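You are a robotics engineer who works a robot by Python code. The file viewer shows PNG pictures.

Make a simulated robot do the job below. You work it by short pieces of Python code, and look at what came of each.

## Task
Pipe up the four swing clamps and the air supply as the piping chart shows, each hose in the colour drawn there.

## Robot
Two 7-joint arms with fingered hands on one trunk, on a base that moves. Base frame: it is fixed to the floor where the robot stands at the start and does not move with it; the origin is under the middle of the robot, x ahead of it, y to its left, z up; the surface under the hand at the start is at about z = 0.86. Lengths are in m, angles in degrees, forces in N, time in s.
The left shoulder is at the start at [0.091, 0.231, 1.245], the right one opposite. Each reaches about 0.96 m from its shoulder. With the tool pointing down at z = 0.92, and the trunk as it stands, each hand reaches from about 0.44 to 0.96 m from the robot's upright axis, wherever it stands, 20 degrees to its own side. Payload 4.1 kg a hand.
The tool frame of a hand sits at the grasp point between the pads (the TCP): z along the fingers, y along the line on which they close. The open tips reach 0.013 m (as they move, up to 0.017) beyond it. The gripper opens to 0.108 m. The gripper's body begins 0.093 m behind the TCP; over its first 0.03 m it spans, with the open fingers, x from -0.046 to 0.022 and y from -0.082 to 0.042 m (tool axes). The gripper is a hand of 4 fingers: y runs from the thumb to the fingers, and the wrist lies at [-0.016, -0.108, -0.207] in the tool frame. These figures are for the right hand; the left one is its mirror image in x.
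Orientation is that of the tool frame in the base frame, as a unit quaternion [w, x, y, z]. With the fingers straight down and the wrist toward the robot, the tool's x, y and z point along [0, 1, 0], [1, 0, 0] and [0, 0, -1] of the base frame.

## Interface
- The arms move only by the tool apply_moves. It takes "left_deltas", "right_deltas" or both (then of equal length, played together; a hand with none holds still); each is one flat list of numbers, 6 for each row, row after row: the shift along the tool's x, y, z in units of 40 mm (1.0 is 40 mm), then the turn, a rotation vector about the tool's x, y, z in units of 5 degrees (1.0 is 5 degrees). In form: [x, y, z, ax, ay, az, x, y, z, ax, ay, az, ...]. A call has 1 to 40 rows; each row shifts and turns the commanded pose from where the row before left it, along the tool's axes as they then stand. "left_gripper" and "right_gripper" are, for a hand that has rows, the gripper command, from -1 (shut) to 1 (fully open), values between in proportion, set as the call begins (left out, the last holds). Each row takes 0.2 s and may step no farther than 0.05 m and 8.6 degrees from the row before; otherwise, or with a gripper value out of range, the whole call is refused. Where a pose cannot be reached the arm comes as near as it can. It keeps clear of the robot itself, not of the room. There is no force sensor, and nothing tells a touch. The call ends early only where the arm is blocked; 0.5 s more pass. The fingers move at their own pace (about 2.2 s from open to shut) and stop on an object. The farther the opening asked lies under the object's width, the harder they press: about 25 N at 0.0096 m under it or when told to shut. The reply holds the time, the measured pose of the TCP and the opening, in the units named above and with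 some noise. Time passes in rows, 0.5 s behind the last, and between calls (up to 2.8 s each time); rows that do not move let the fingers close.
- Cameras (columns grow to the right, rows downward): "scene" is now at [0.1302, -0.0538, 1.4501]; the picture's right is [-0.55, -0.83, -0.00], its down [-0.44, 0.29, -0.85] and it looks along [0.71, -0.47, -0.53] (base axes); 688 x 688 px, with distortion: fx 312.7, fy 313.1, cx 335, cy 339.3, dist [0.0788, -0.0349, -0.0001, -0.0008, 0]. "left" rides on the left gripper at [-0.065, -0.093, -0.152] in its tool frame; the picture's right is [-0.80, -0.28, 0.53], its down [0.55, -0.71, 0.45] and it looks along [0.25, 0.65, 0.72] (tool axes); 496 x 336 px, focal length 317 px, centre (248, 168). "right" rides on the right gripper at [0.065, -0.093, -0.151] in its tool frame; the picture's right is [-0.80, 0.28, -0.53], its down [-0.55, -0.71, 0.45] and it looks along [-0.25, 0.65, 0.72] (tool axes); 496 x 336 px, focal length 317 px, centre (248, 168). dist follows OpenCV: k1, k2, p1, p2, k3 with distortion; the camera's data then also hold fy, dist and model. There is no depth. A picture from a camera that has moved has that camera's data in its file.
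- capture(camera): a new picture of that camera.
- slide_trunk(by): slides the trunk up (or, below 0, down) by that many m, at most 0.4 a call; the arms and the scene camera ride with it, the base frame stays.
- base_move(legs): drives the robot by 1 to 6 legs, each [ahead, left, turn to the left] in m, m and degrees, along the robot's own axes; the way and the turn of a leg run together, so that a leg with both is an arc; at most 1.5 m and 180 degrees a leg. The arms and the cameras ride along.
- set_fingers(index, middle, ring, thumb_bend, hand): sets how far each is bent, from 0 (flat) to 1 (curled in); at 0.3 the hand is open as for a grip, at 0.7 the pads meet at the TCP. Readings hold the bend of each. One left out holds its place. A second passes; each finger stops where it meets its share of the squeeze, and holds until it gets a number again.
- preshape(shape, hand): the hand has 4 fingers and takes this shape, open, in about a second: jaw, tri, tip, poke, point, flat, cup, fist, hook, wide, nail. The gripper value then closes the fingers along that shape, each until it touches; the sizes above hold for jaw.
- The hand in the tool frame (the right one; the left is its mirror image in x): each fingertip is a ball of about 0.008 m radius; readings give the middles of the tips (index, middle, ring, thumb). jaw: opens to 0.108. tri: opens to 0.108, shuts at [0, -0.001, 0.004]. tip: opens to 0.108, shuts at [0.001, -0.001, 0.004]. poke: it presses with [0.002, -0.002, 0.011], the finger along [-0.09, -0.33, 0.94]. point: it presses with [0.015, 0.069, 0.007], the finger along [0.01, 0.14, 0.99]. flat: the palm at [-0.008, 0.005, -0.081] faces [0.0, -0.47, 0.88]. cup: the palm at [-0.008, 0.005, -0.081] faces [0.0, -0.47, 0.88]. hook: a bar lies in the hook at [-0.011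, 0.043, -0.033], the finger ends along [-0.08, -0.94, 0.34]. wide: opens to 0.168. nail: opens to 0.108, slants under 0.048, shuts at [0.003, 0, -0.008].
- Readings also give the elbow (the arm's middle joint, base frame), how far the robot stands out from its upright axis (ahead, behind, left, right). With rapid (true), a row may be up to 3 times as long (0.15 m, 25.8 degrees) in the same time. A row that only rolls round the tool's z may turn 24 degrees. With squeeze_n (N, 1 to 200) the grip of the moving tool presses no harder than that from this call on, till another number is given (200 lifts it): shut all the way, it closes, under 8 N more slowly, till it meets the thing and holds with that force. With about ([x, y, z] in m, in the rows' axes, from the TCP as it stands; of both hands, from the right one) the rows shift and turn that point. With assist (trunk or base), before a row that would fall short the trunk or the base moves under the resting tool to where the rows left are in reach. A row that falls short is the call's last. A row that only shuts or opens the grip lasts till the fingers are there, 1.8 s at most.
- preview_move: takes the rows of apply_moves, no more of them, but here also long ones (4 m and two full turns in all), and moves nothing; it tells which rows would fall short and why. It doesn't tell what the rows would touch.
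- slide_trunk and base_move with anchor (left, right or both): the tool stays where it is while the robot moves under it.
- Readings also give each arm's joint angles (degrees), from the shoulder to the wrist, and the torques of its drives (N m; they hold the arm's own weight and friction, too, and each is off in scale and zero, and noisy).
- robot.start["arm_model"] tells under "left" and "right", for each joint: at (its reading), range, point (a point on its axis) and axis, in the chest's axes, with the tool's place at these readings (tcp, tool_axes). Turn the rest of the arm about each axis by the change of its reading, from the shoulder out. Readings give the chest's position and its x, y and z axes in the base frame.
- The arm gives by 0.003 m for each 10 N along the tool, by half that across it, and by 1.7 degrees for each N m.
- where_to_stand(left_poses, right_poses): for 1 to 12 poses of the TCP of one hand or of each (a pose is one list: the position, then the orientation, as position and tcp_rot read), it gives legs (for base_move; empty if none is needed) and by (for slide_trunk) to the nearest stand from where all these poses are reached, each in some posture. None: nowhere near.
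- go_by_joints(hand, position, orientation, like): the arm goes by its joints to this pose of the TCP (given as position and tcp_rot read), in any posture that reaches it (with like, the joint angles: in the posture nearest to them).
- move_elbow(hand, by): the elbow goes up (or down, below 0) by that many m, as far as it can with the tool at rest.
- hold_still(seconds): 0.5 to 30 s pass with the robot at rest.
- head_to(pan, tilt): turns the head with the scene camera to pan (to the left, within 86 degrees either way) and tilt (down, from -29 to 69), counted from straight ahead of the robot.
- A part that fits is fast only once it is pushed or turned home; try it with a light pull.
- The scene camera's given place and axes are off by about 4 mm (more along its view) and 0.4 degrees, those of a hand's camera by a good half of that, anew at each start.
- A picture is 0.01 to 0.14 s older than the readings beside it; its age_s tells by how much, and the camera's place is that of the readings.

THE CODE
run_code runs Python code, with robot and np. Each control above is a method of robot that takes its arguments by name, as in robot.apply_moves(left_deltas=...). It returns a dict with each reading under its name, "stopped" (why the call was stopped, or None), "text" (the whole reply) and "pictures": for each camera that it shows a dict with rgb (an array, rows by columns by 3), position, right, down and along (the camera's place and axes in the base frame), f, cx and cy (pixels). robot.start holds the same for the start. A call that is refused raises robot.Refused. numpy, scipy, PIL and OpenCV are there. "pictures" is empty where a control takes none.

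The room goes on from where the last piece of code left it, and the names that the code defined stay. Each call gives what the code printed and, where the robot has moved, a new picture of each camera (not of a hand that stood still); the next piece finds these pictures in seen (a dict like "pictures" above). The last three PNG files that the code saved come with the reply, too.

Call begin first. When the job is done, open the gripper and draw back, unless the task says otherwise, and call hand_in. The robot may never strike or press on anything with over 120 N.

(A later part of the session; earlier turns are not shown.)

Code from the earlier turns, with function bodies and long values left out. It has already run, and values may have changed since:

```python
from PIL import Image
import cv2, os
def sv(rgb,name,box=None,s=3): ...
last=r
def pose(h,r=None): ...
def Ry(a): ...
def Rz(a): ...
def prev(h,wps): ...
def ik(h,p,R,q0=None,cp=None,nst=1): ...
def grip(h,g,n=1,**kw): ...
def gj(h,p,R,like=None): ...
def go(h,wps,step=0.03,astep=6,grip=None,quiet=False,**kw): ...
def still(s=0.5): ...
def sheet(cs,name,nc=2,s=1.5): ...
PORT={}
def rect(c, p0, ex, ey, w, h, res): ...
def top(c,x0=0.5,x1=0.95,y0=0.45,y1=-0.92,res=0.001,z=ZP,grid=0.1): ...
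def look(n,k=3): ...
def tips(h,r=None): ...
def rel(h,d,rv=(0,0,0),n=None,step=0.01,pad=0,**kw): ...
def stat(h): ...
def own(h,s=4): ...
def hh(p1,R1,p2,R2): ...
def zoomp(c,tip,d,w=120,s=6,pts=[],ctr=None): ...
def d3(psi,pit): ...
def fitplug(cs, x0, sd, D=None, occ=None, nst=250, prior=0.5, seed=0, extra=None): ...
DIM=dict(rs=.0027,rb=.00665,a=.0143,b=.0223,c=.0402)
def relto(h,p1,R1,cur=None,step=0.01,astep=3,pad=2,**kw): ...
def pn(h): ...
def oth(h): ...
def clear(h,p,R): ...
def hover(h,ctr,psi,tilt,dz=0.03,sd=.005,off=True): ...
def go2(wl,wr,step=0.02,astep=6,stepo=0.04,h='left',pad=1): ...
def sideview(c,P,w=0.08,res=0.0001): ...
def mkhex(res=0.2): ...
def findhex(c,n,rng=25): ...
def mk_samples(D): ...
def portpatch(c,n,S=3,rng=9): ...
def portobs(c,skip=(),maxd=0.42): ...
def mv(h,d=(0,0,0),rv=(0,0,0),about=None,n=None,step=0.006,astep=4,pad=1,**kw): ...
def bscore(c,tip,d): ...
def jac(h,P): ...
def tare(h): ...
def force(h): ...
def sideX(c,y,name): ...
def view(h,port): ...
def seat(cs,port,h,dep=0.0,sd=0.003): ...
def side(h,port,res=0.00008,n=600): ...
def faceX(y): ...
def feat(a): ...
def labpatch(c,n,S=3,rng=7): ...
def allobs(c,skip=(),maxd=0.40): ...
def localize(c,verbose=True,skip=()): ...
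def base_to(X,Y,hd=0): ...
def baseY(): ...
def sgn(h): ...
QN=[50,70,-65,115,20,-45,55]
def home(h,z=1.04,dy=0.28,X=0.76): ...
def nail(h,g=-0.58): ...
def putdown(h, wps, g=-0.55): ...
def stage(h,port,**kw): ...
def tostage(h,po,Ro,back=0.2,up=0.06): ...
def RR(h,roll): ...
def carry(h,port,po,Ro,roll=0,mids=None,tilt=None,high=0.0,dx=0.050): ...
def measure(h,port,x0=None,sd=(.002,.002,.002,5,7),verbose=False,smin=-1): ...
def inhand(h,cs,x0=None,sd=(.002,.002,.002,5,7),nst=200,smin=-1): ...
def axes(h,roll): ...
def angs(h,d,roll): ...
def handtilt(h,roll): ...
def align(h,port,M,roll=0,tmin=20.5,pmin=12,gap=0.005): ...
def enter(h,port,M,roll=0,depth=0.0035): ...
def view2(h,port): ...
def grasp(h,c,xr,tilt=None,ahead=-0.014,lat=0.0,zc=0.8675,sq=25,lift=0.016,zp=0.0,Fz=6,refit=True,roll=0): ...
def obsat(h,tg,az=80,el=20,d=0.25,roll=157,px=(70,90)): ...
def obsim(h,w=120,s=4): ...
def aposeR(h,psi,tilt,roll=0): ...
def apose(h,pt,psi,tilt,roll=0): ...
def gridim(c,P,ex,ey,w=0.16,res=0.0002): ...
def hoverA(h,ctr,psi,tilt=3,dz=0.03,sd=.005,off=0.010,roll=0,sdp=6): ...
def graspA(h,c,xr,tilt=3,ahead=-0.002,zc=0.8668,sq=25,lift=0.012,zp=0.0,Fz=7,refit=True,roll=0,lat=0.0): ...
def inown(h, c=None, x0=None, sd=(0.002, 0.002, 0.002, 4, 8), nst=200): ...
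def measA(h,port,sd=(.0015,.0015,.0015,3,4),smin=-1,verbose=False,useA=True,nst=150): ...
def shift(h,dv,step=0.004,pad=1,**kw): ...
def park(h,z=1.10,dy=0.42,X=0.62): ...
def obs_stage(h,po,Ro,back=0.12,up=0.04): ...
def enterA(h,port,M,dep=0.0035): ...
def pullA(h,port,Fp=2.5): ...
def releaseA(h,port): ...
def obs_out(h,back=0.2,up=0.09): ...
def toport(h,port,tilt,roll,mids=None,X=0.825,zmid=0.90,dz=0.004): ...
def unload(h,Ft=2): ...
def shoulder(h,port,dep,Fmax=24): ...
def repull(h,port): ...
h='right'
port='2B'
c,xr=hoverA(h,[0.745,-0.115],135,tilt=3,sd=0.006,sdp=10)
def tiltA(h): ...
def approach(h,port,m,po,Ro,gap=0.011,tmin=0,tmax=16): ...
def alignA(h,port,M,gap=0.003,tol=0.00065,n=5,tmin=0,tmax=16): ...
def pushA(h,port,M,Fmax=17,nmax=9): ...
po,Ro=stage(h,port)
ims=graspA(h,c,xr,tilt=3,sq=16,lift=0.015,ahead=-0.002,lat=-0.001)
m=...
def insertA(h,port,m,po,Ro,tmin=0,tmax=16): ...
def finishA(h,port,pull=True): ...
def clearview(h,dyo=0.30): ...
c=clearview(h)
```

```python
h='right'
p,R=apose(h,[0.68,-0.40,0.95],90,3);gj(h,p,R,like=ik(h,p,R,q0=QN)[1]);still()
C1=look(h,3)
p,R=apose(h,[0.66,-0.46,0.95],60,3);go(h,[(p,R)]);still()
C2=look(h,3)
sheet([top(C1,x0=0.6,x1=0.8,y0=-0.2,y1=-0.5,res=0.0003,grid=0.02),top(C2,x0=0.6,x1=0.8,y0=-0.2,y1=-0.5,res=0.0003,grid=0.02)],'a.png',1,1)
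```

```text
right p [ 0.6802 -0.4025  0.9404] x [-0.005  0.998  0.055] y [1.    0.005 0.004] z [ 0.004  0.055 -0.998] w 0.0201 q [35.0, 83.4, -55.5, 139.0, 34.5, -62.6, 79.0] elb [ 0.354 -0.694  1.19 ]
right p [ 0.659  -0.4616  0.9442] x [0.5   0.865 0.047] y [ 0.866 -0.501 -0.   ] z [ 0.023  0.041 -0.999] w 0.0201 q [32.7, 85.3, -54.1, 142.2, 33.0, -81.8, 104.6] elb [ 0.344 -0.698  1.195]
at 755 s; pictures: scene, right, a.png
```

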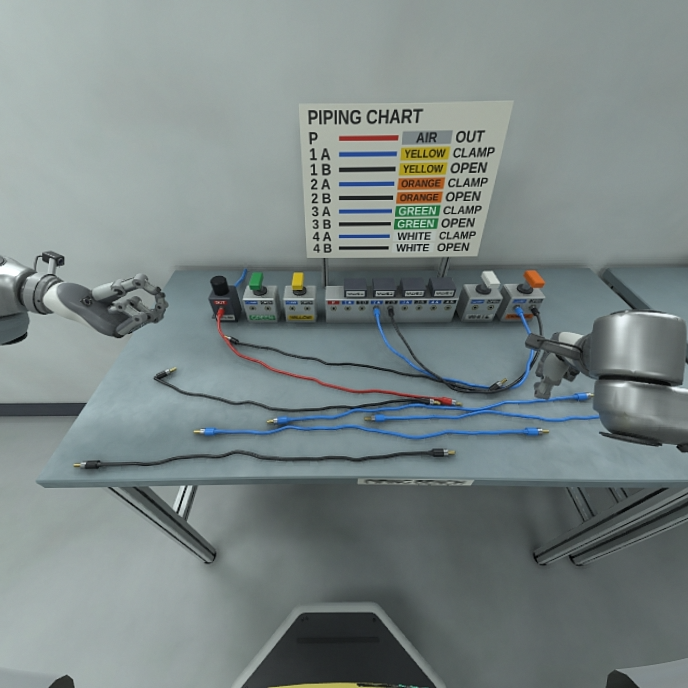

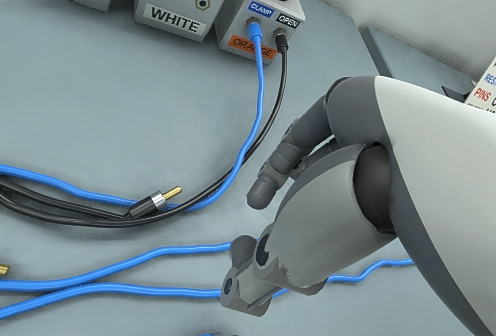

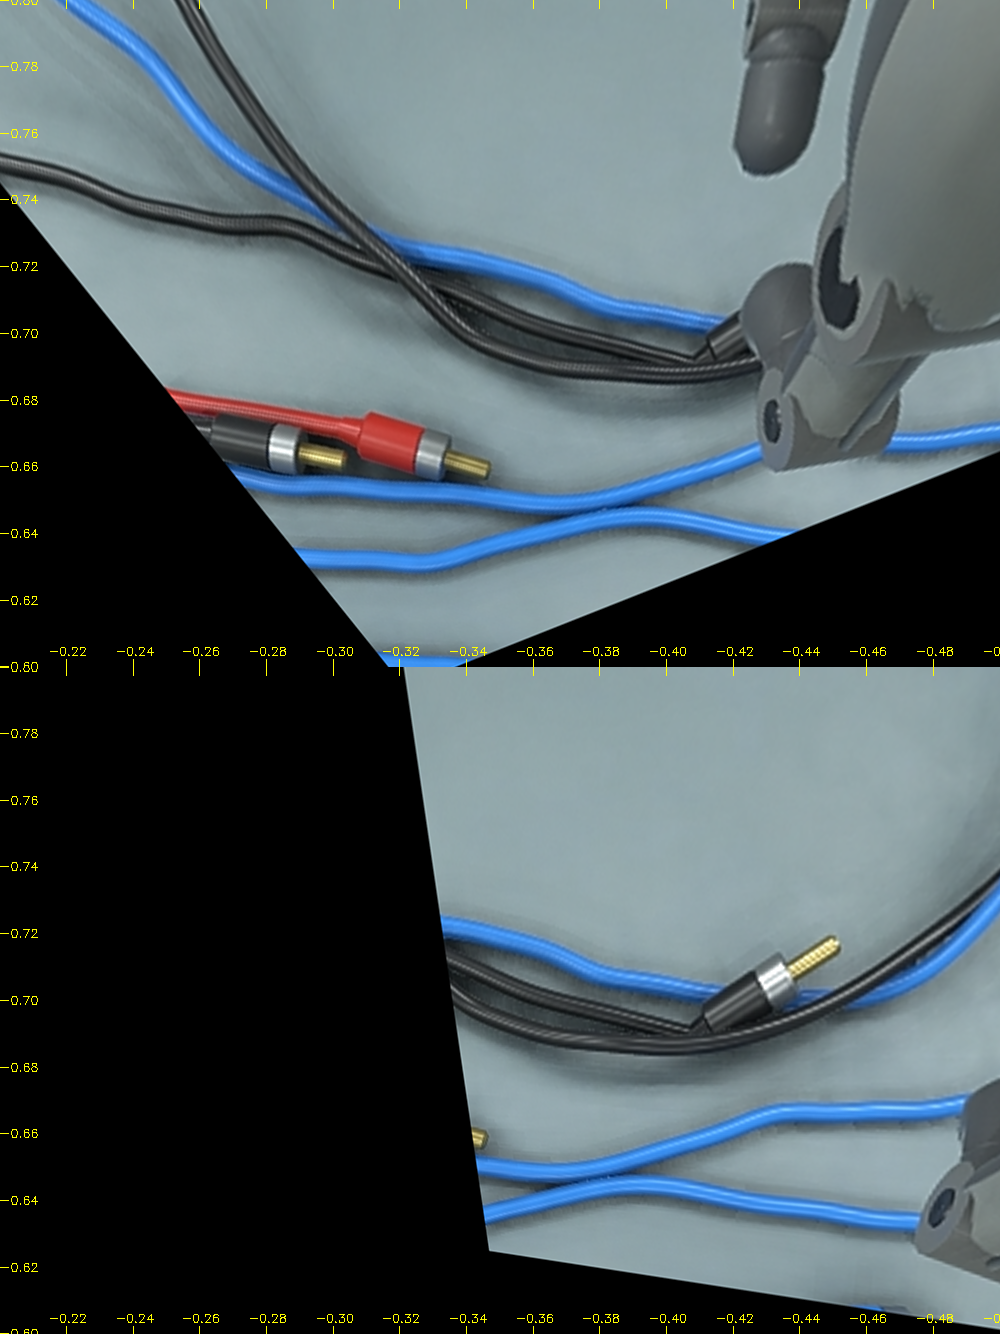

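```python
home('right',z=1.05,dy=0.3,X=0.74)
base_to(0.15,-0.18)
port='3A';QR=[76,58,-105,64,-67,95,10]
def revpose(h,ctr,psi,tilt=3,z=0.98):
    p,R=apose(h,[ctr[0],ctr[1],z],psi,tilt);k=ik(h,p,R,q0=QR);print(k,ik(h,*apose(h,[ctr[0],ctr[1],0.868],psi,tilt),q0=k[1]))
    if k[0]<1 and k[2]>6: return gj(h,p,R,like=k[1])
revpose(h,[0.682,-0.587],-82)
nail(h)
c,xr=hoverA(h,[0.682,-0.587],-82,tilt=3,sd=0.006)
if c is not None: print(prev(h,[apose(h,[0.682,-0.587,0.87],-82,3),apose(h,[0.72,-0.45,0.94],-60,4,6),apose(h,[0.78,-0.28,0.945],-15,4,13),apose(h,[0.825,-0.264,0.915],0,4,20),apose(h,[0.90,-0.264,0.911],0,3,20)])['text'])
```

```text
right p [ 0.7394 -0.3888  1.0503] x [-0.411  0.905 -0.109] y [0.876 0.425 0.226] z [ 0.251 -0.003 -0.968] w 0.0201 q [42.5, 87.8, -48.7, 136.1, 43.2, -47.7, 51.4] elb [ 0.356 -0.695  1.23 ]
base [ 0.1462 -0.1831] 0.3
(np.float64(0.0), array([  92.,   67., -112.,   77.,  -62.,  100.,   11.]), np.float64(15.0), array([ 0.51, -0.68,  1.31])) (np.float64(0.0), array([  78.,   61., -107.,   71.,  -68.,   93.,   11.]), np.float64(22.0), array([ 0.53, -0.67,  1.24]))
right p [ 0.6795 -0.5851  0.9719] x [ 0.134 -0.99   0.051] y [-0.991 -0.135 -0.   ] z [ 0.007 -0.051 -0.999] w 0.0201 q [92.2, 67.9, -113.2, 78.7, -62.0, 98.9, 12.1] elb [ 0.508 -0.681  1.319]
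right w 0.0234 [0.0022, 0.0188, -0.0083] [0.0003, -0.0196, -0.0093] [0.7, 0.93, 0.95, 0.3]
right p [ 0.692  -0.5834  0.8891] x [ 0.144 -0.988  0.05 ] y [-0.99  -0.144  0.002] z [ 0.006 -0.05  -0.999] w 0.0235 q [84.1, 61.9, -113.0, 72.1, -63.6, 93.1, 9.7] elb [ 0.531 -0.666  1.272]
[  0.682   -0.5857   0.868  -82.9452   0.    ] [np.float64(0.4)]
every row is in reach
right fingertips at the last pose, as now bent (base frame): [[0.74, -0.585, 0.903], [0.729, -0.574, 0.951], [0.713, -0.567, 0.96], [0.751, -0.552, 0.917]]
at 766 s; pictures: scene, right, left, a.png
```

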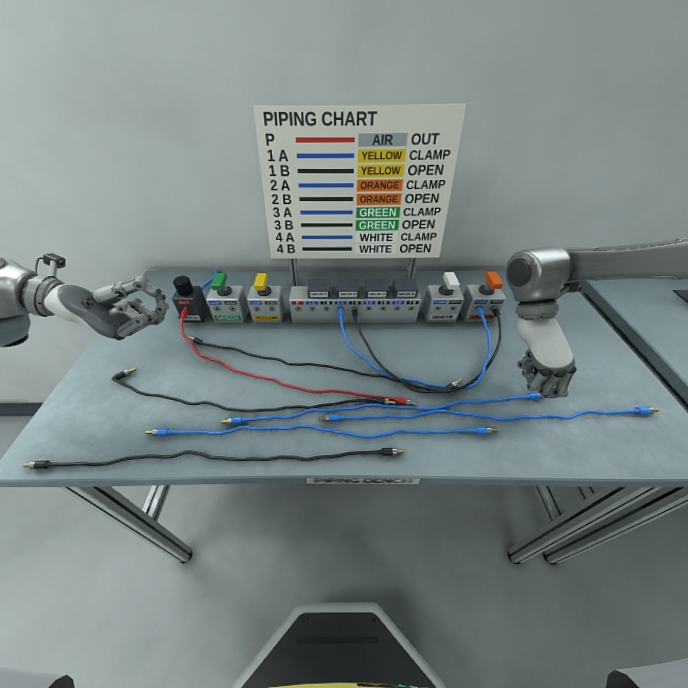

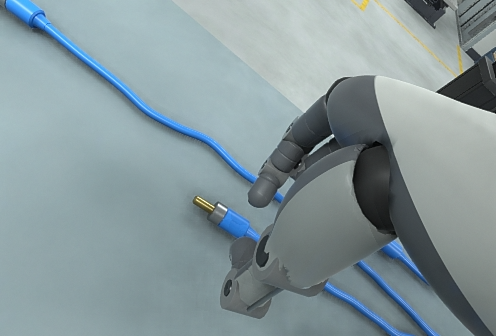

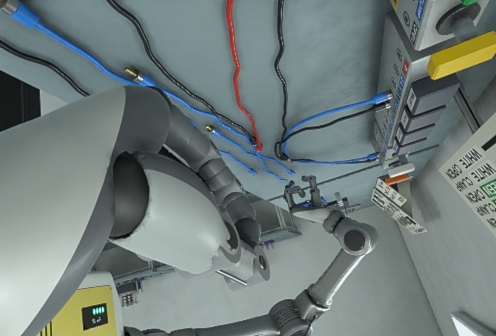

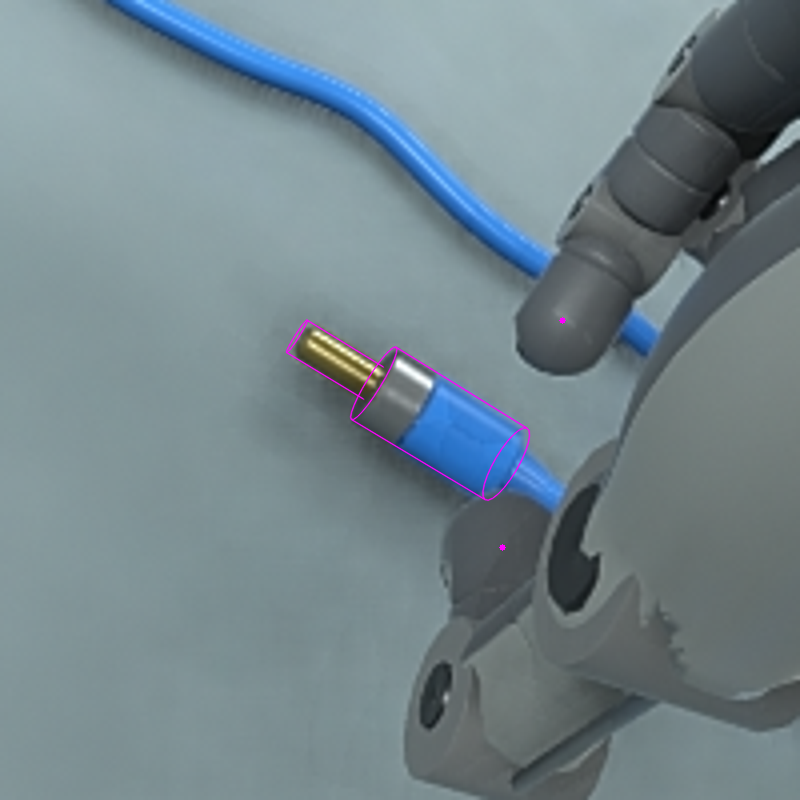

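```python
po,Ro=stage(h,port)
ims=graspA(h,c,xr,tilt=3,sq=16,lift=0.015,ahead=-0.002)
sheet(ims,'a.png',4,1)
m=inown(h)
if last[h+'_grip_width']>0.008: m=toport(h,port,5,20,mids=[(0.71,-0.50,0.94,-70),(0.77,-0.34,0.96,-40),(0.81,-0.27,0.945,-8)],dz=0.010)
```

```text
obs [ 0.771  -0.2141  0.9751] [0.025 0.052 0.134] (np.float64(0.0), array([ 43.,  38., -54.,  81., -50.,  46., -68.]), np.float64(61.0)) 0.079
refit [-0.9 -1.3  0. ] [np.float64(0.4)]
F [ 1.1 -1.2 -4.1] [ 0.6809 -0.5841  0.8698]
F [  2.    1.4 -10.4] [ 0.6811 -0.5839  0.8693]
right w 0.0132 [0.0027, 0.0125, -0.0091] [0.0006, -0.0131, -0.0096] [0.72, 0.97, 0.98, 0.3]
[ 0.6817 -0.5817  0.8588] idx [ 0.6696 -0.5857  0.868 ] th [ 0.6943 -0.5815  0.869 ] w 0.0127 [0.003, 0.0124, -0.0091] [0.0019, -0.0126, -0.0101] [19.   8.4  5.1 -1.6  0.6 -0.2 -0.3]
[ 0.6804 -0.5807  0.8715] idx [ 0.6684 -0.5847  0.8807] th [ 0.6931 -0.5804  0.8817] w 0.0118 [0.003, 0.0124, -0.0091] [0.0019, -0.0126, -0.0101] [20.4  8.3  6.6 -2.9  1.1  0.6 -0.2]
t 771.9 w 0.0118 psi -85.7 pit -1.2 [0.41] s 0.0350 axis off(tool) [-0.1  0.   1.4] rel pitch -4.6 yaw 3.0
right p [ 0.8232 -0.2629  0.913 ] x [ 0.996 -0.03   0.082] y [-0.    -0.94  -0.343] z [ 0.088  0.341 -0.936] w 0.0117 q [94.5, 34.2, -103.2, 71.6, -85.5, 77.5, -32.5] elb [ 0.619 -0.484  1.285]
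right [('3A', 0.92, 0.3), ('3B', 0.91, 0.3), ('4A', 0.85, 0.1), ('4B', 0.79, 0.1), ('L2B', 0.91, 0.1), ('L3A', 0.88, 0.2), ('L3B', 0.87, 0.3), ('L4A', 0.84, 0.5)] [-0.4 -2.8 -0.4 -2.2  1.8  0.7]
t 776.2 w 0.0117 psi -1.8 pit -1.6 [0.45] s 0.0352 axis off(tool) [-0.1  0.2  0.7] rel pitch -6.0 yaw 2.1
at 776 s; pictures: scene, right, a.png, b.png
```

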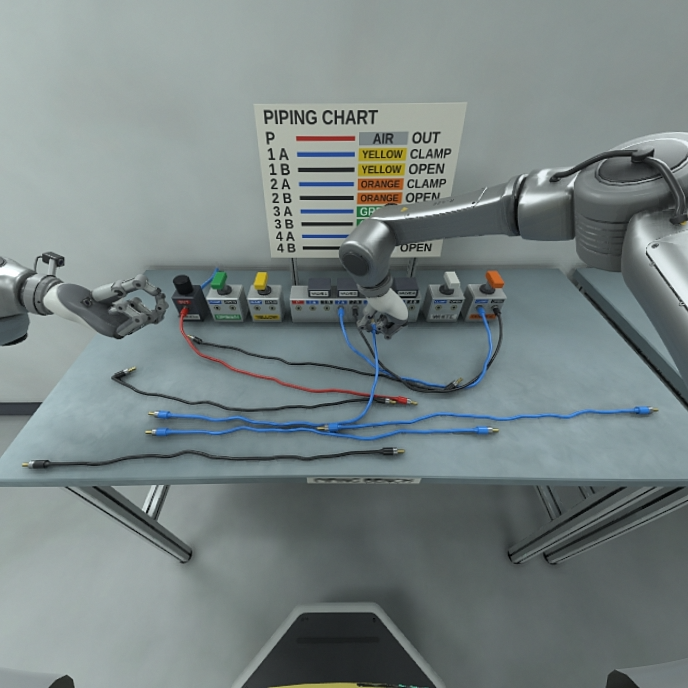

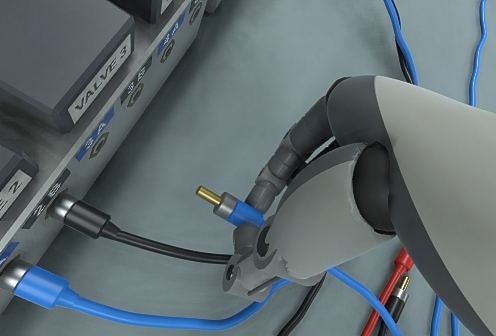

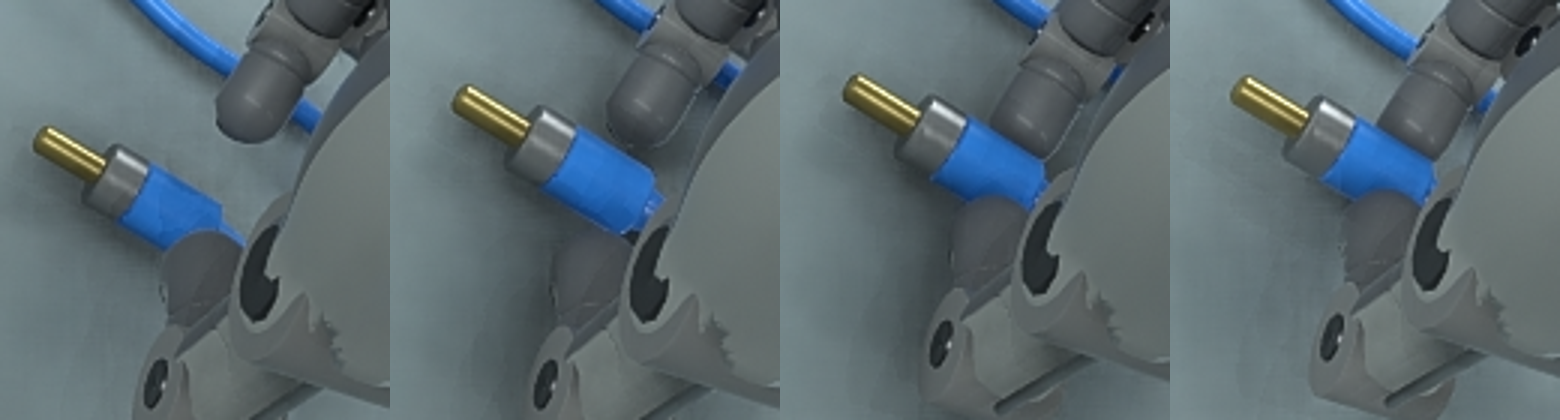

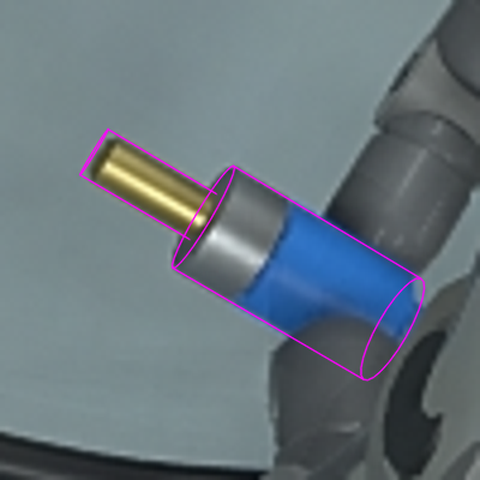

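```python
obs_stage(h,po,Ro,back=0.25,up=0.08)
B=look('left',2);p,R=pose(h);W=p+R@np.array([-0.016,-0.108,-0.207]);print(W,B['position'])
im=rect(B,[0.9,W[1],1.05],[1,0,0],[0,0,-1],800,800,0.0005).copy()
for k in range(-3,4):
    u=int(400+k*0.05/0.0005);cv2.line(im,(u,0),(u,800),(255,255,0),1);cv2.putText(im,'%.2f'%(0.9+k*.05),(u+2,15),0,0.5,(255,0,0),1)
Image.fromarray(im).save('a.png')
```

```text
[ 0.7885 -0.2318  1.1423] [0.8228 0.2156 1.0814]
at 777 s; pictures: scene, left, a.png
```

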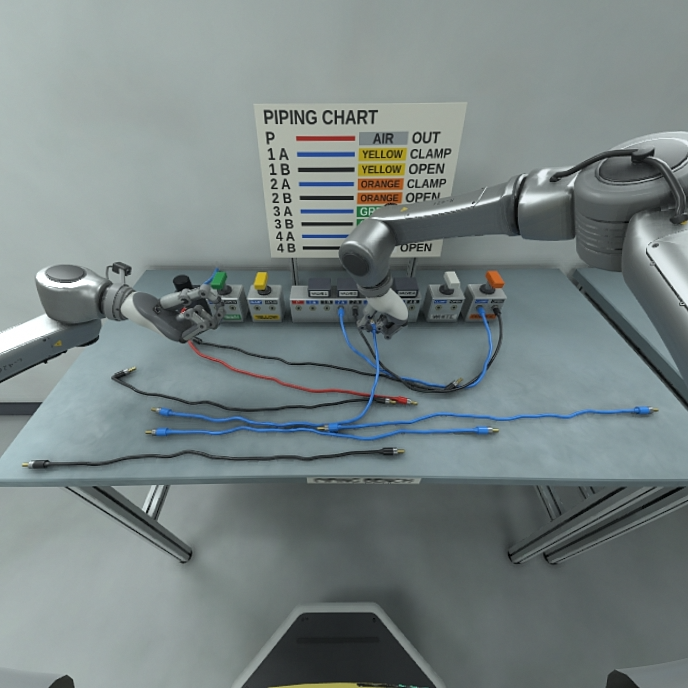

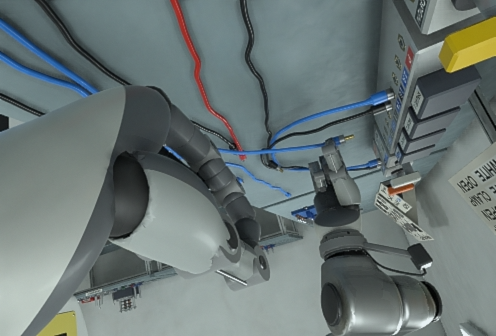

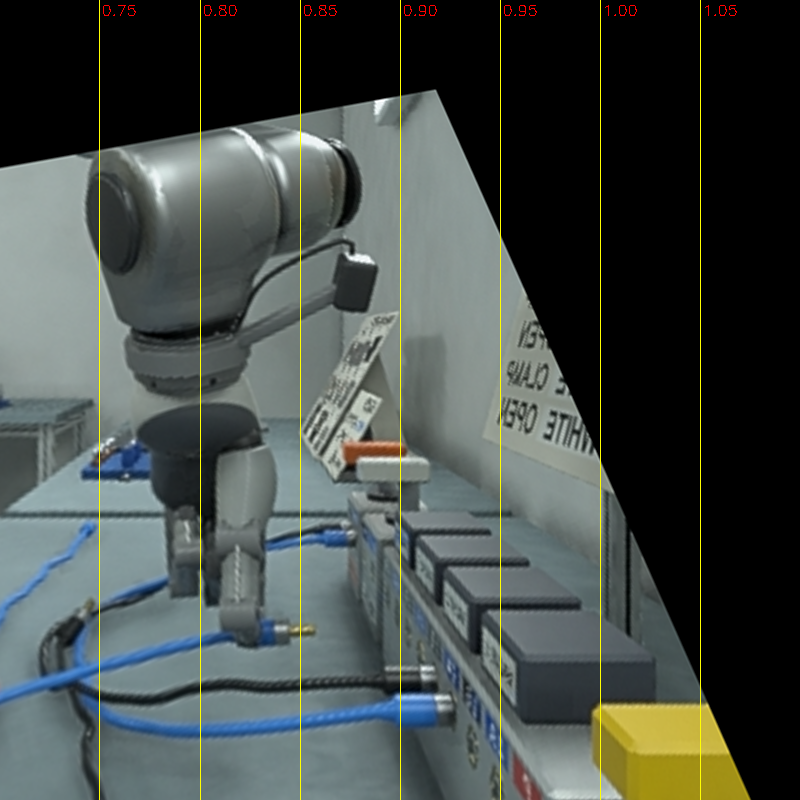

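```python
M=insertA(h,port,m,po,Ro,tmin=2)
```

```text
t 780.4 w 0.0109 ERR [-10.9   0.7   0.8] psi 2.7 pit 3.0 [0.35 0.35] s 0.0348 off [-0.2  0.6  2.3] rel p -4.7 y -1.6 lm 8
t 781.5 w 0.0109 ERR [-5.2  1.5  1.4] psi 1.4 pit 2.1 [0.36 0.44] s 0.0349 off [-0.1  0.6  1.9] rel p -3.4 y -3.1 lm 7
t 782.0 w 0.0109 ERR [-3.2 -0.6 -0.5] psi 1.4 pit 2.7 [0.37 0.45] s 0.0348 off [-0.1  0.8  2.3] rel p -2.9 y -3.2 lm 8
tilt 4.4
enter F [0.1 1.3 0.6] [6.2 0.5 1.5]
t 783.3 w 0.0111 ERR [ 1.2 -2.5 -1. ] psi -0.2 pit 1.5 [0.32 0.29] s 0.0340 off [-0.1  1.   2.7] rel p -3.5 y -1.5 lm 3
not entered
at 783 s; pictures: scene, right, left, a.png
```

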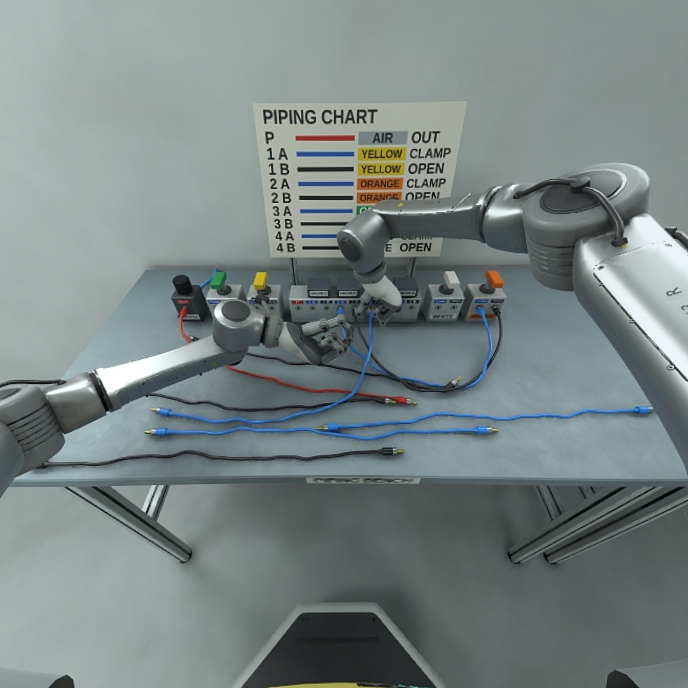

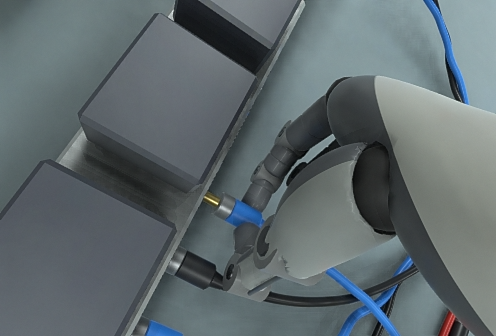

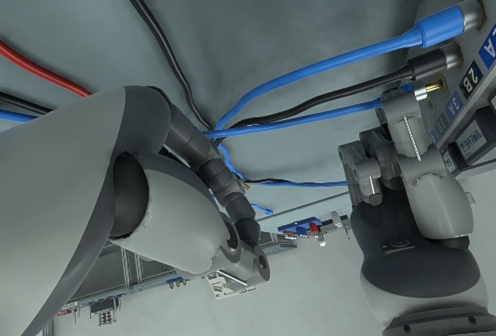

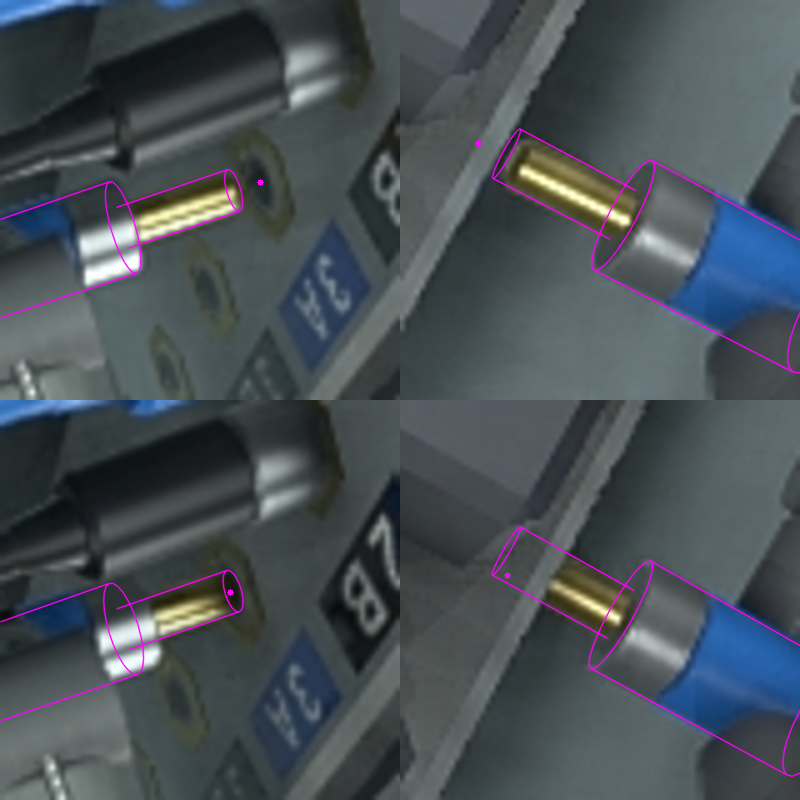

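```python
def insertA(h,port,m,po,Ro,tmin=0,tmax=16):
    obs_stage(h,po,Ro,back=0.12,up=0.04)
    M=approach(h,port,m,po,Ro,tmin=tmin,tmax=tmax)
    M=alignA(h,port,M,tmin=tmin,tmax=tmax);im0=M[3];e=M[1]-PORT[port]
    if np.abs(e[1:]).max()>0.0011 or last[h+'_grip_width']<0.006: sv(im0,'a.png',s=1.2);print('not aligned');return M
    return goin(h,port,M)
def goin(h,port,M):
    M0=M;m0=sum(tips(h))/2
    M,F=enterA(h,port,M);sheet([M0[3],M[3]],'a.png',1,1.0);adv=sum(tips(h))/2-m0
    if (F[0]<5.5 and M[1][0]-PORT[port][0]>0.0018) or (F[0]<2.5 and M0[1][0]+adv[0]-PORT[port][0]>0.002):
        pushA(h,port,(M0[0],M0[1]+adv,M0[2]));sv(view2(h,port),'b.png',s=1.2)
    else: print('not entered')
    return M
P=PORT[port];d=d3(1.0,2.3)
pushA(h,port,(M[0],sum(tips(h))/2+d*0.0348,d));sv(view2(h,port),'b.png',s=1.2)
```

```text
push F [ 4.6  0.4 -0.2] to go 10.7 [0.9 0.7] 0.0097
 push F [ 5.2  0.5 -0.6] to go 8.3 [1.4 0.8] 0.0097
 push F [ 9.3  0.7 -0.1] to go 6.4 [0.5 1. ] 0.0097
 push F [13.2  1.4 -0.8] to go 4.5 [1.5 1. ] 0.0098
 push F [12.3  1.3 -2.1] to go 1.9 [1.7 0.3] 0.01
 push F [14.6  1.9 -2.8] to go 1.3 [0.5 0.7] 0.01
 push F [19.1  1.6 -2.4] to go 1.0 [0.3 1.1] 0.0096
 push F [20.3  3.5 -5. ] to go -1.4 [0.4 0.4] 0.0098
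at 788 s; pictures: scene, right, b.png
```

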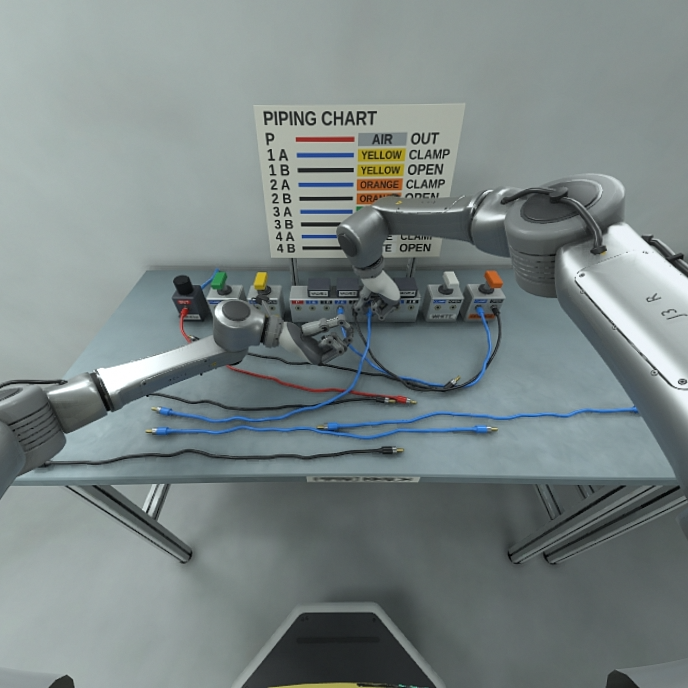

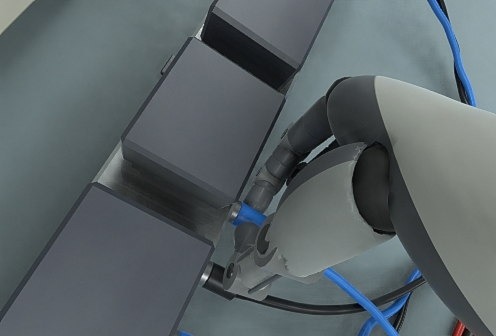

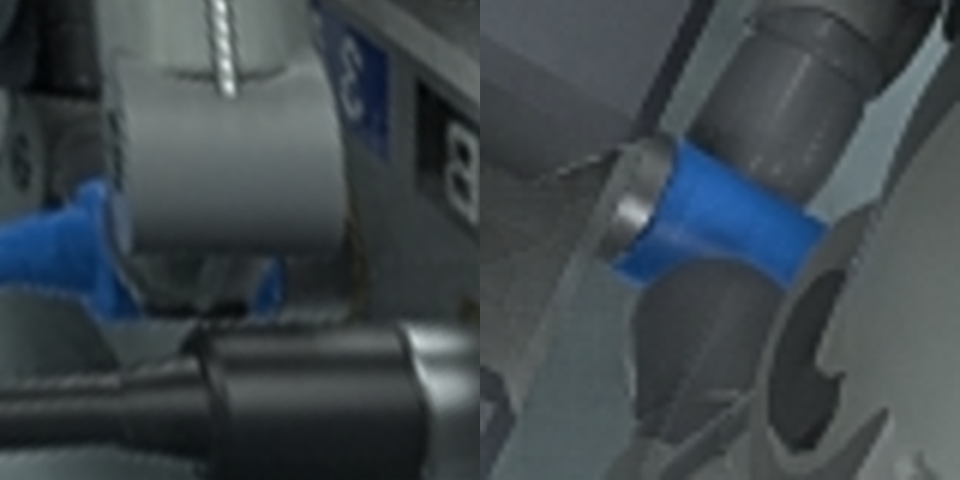

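```python
finishA(h,port)
obs_out(h,back=0.22,up=0.09)
go(h,[(pose(h)[0]+[-0.04,0,0.03],None)],quiet=True)
p,R=apose(h,[0.715,-0.43,0.93],-60,3);print(ik(h,p,R))
go(h,[apose(h,[0.76,-0.35,0.98],-30,3,10),(p,R)]);still()
C3=look(h,3);sv(C3['rgb'],'b.png',s=2)
```

```text
pull F [11.6  2.5 -3.5] [-0.4 -0.1  0. ]
 pull F [ 3.9  1.6 -2.6] [-1.3  0.5  1.2]
 pull F [-2.7  1.3 -1.7] [-1.6 -0.5  0.1]
held True
right w 0.0186 [0.003, 0.0165, -0.0076] [0.0011, -0.0179, -0.0087] [0.71, 0.95, 0.97, 0.29]
gap 0.0 mm psi -1.4 pit 1.0 [0.44] [-17.2   0.1  -0.7]
(np.float64(0.0), array([  93.,   46., -113.,   76.,  -65.,   95.,    9.]), np.float64(20.0), array([ 0.59, -0.56,  1.29]))
right p [ 0.7122 -0.4312  0.9214] x [ 0.503 -0.863  0.052] y [-0.864 -0.503  0.011] z [ 0.016 -0.05  -0.999] w 0.0203 q [92.8, 46.5, -112.5, 77.1, -65.0, 95.7, 10.1] elb [ 0.589 -0.564  1.289]
at 801 s; pictures: scene, right, left, a.png, b.png
```

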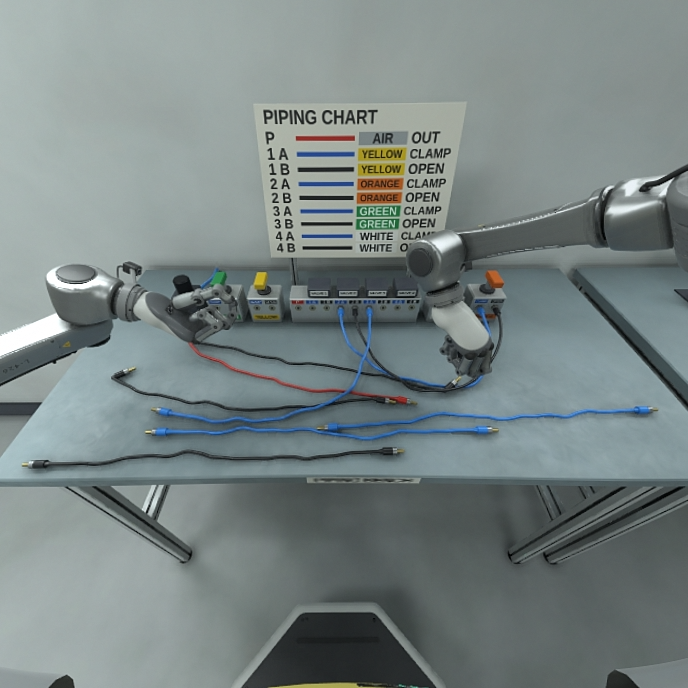

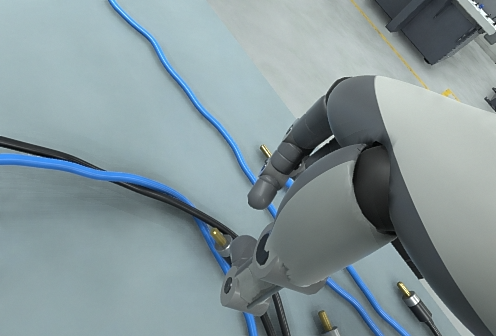

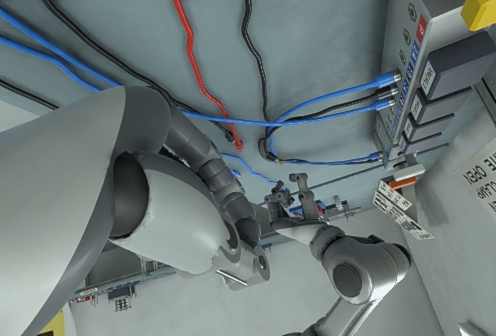

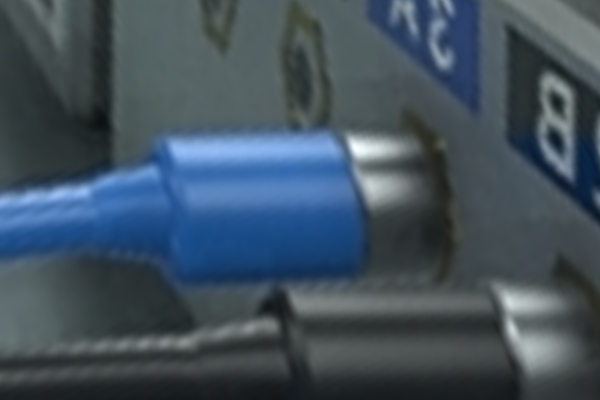

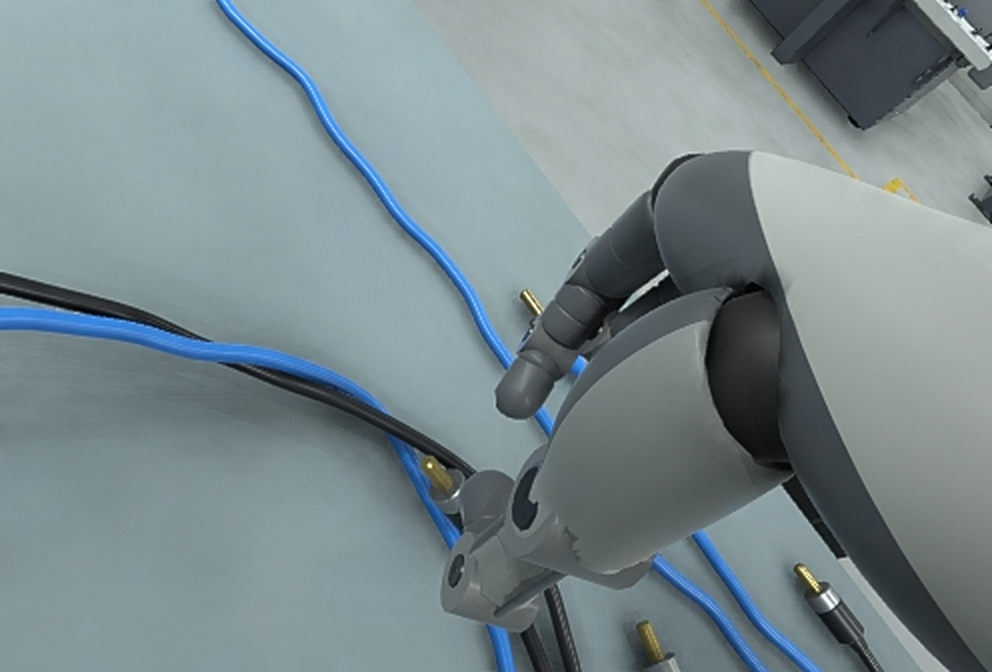

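```python
go(h,[apose(h,[0.735,-0.395,0.93],-60,3)],quiet=True);still();C3=look(h,3)
go(h,[apose(h,[0.72,-0.385,0.93],5,3,10)],quiet=True);still();C4=look(h,3)
x,tip,d,q=fitplug([C3,C4],[0.695,-0.421,0.876,-70,20],[.005,.005,.004,10,10],nst=900);print(x,tip,q)
sheet([zoomp(C3,tip,d,160,4),zoomp(C4,tip,d,160,4),zoomp(C2,tip,d,160,4)],'a.png',3,0.85)
```

```text
[  0.6982  -0.4195   0.8695 -61.1896  31.442 ] [ 0.7111 -0.4431  0.8859] [np.float64(0.47), np.float64(0.2)]
at 806 s; pictures: scene, right, a.png
```

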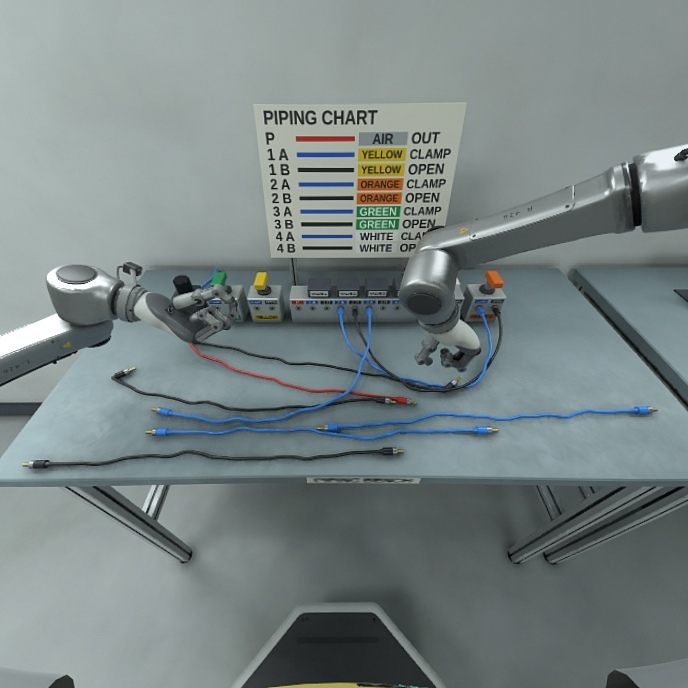

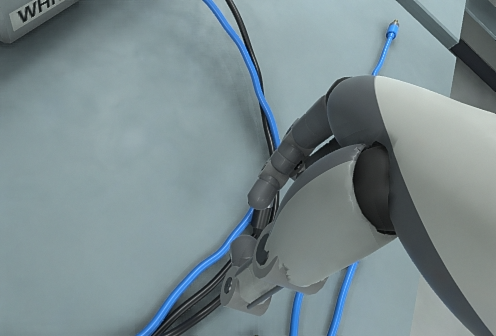

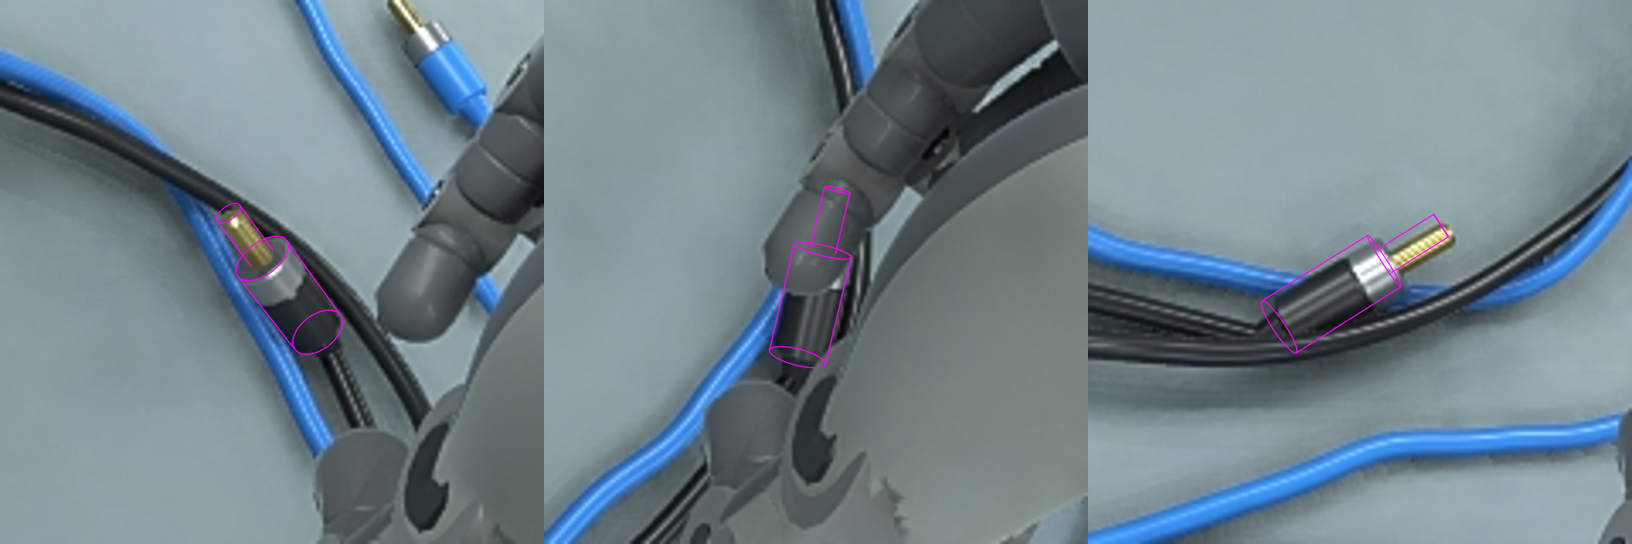

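```python
x,tip,d,q=fitplug([C3,C2],x,[.002,.002,.003,5,6],nst=400);print(x,tip,q)
pt=tip-d*0.021;print(pt)
psi=x[3];TL=15
go(h,[apose(h,pt+[0,0,0.045],psi,TL),apose(h,pt+[0,0,0.018],psi,TL)],quiet=True);nail(h,-0.6)
c=look(h,3);x2,tip2,d2,q=fitplug([c,C2],x,[.0015,.0015,.0015,3,3],nst=100,occ=lambda P,c:(mk_samples(DIM)[:,0]>0.03)&(c is not C2));print(x2,q)
sv(zoomp(c,tip2,d2,140,5,tips(h)),'a.png',s=1)
```

```text
[  0.6984  -0.4211   0.8696 -62.6595  30.0726] [ 0.711  -0.4454  0.8854] [np.float64(0.37), np.float64(0.39)]
[ 0.7026 -0.4292  0.8749]
right w 0.0211 [0.0017, 0.0181, -0.0084] [-0.0001, -0.0191, -0.0093] [0.71, 0.93, 0.95, 0.29]
[  0.6982  -0.4211   0.8702 -62.5104  29.7579] [np.float64(0.28), np.float64(0.39)]
at 810 s; pictures: scene, right, a.png
```

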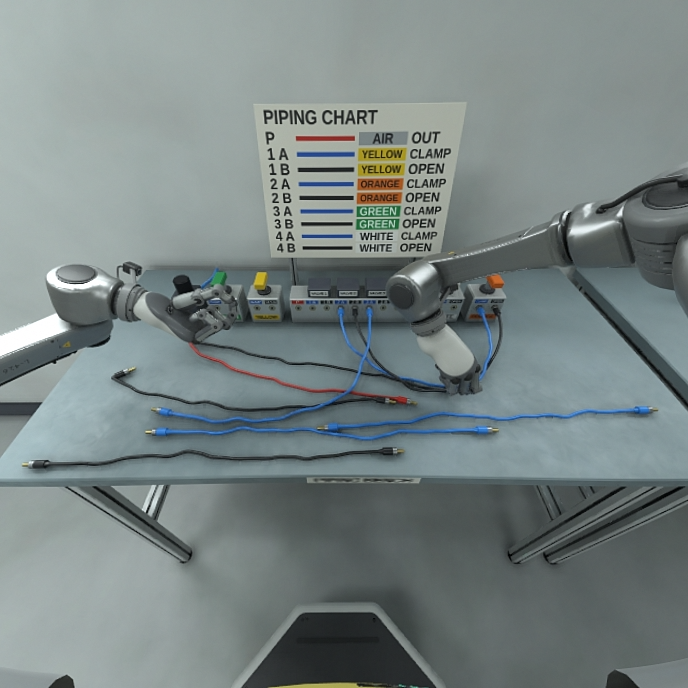

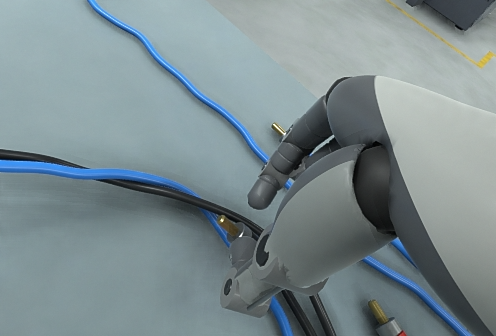

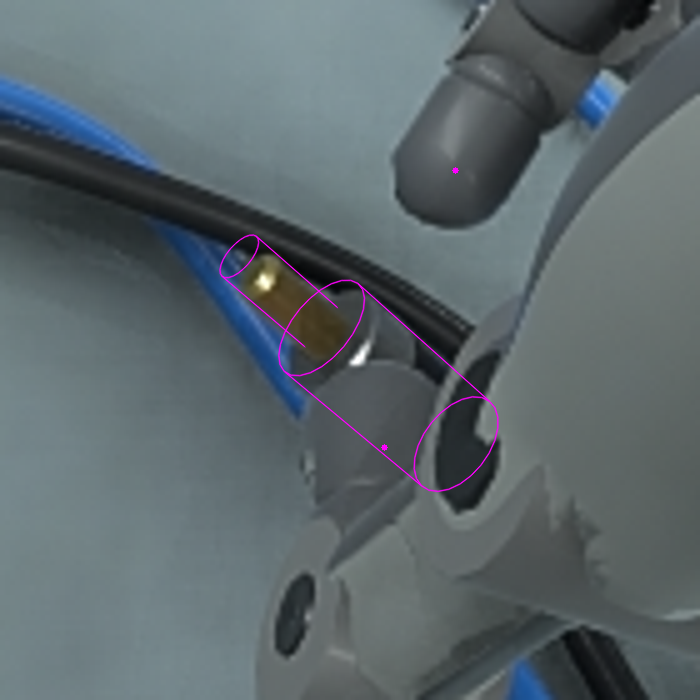

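```python
pt=tip2-d2*0.0235+[0,0,0.0012];print(pt);tare(h)
p,R=apose(h,pt,psi,TL);relto(h,p,R,step=0.005);print(force(h),sum(tips(h))/2);ims=[own(h,3)]
grip(h,-1,4,squeeze_n=5);ims.append(own(h,3))
grip(h,-1,1,squeeze_n=12)
rel(h,[0.004,0,0.018],step=0.006);ims.append(own(h,3));stat(h)
sheet(ims,'a.png',3,1.2)
```

```text
[ 0.7014 -0.4272  0.8754]
[ 0.5 -0.2  1.2] [ 0.6997 -0.4261  0.8746]
right w 0.0099 [0.0031, 0.0109, -0.0073] [0.0004, -0.0139, -0.0096] [0.73, 0.98, 1.0, 0.3]
right w 0.0082 [0.0027, 0.0095, -0.0085] [0.0005, -0.0131, -0.009] [0.73, 0.99, 1.0, 0.3]
[ 0.7046 -0.428   0.8833] idx [ 0.6964 -0.4327  0.8922] th [ 0.7154 -0.4204  0.8921] w 0.0082 [0.0027, 0.0095, -0.0085] [0.0005, -0.0131, -0.009] [22.8  7.6  6.2 -2.7  0.8  0.8 -0.2]
at 817 s; pictures: scene, right, a.png
```

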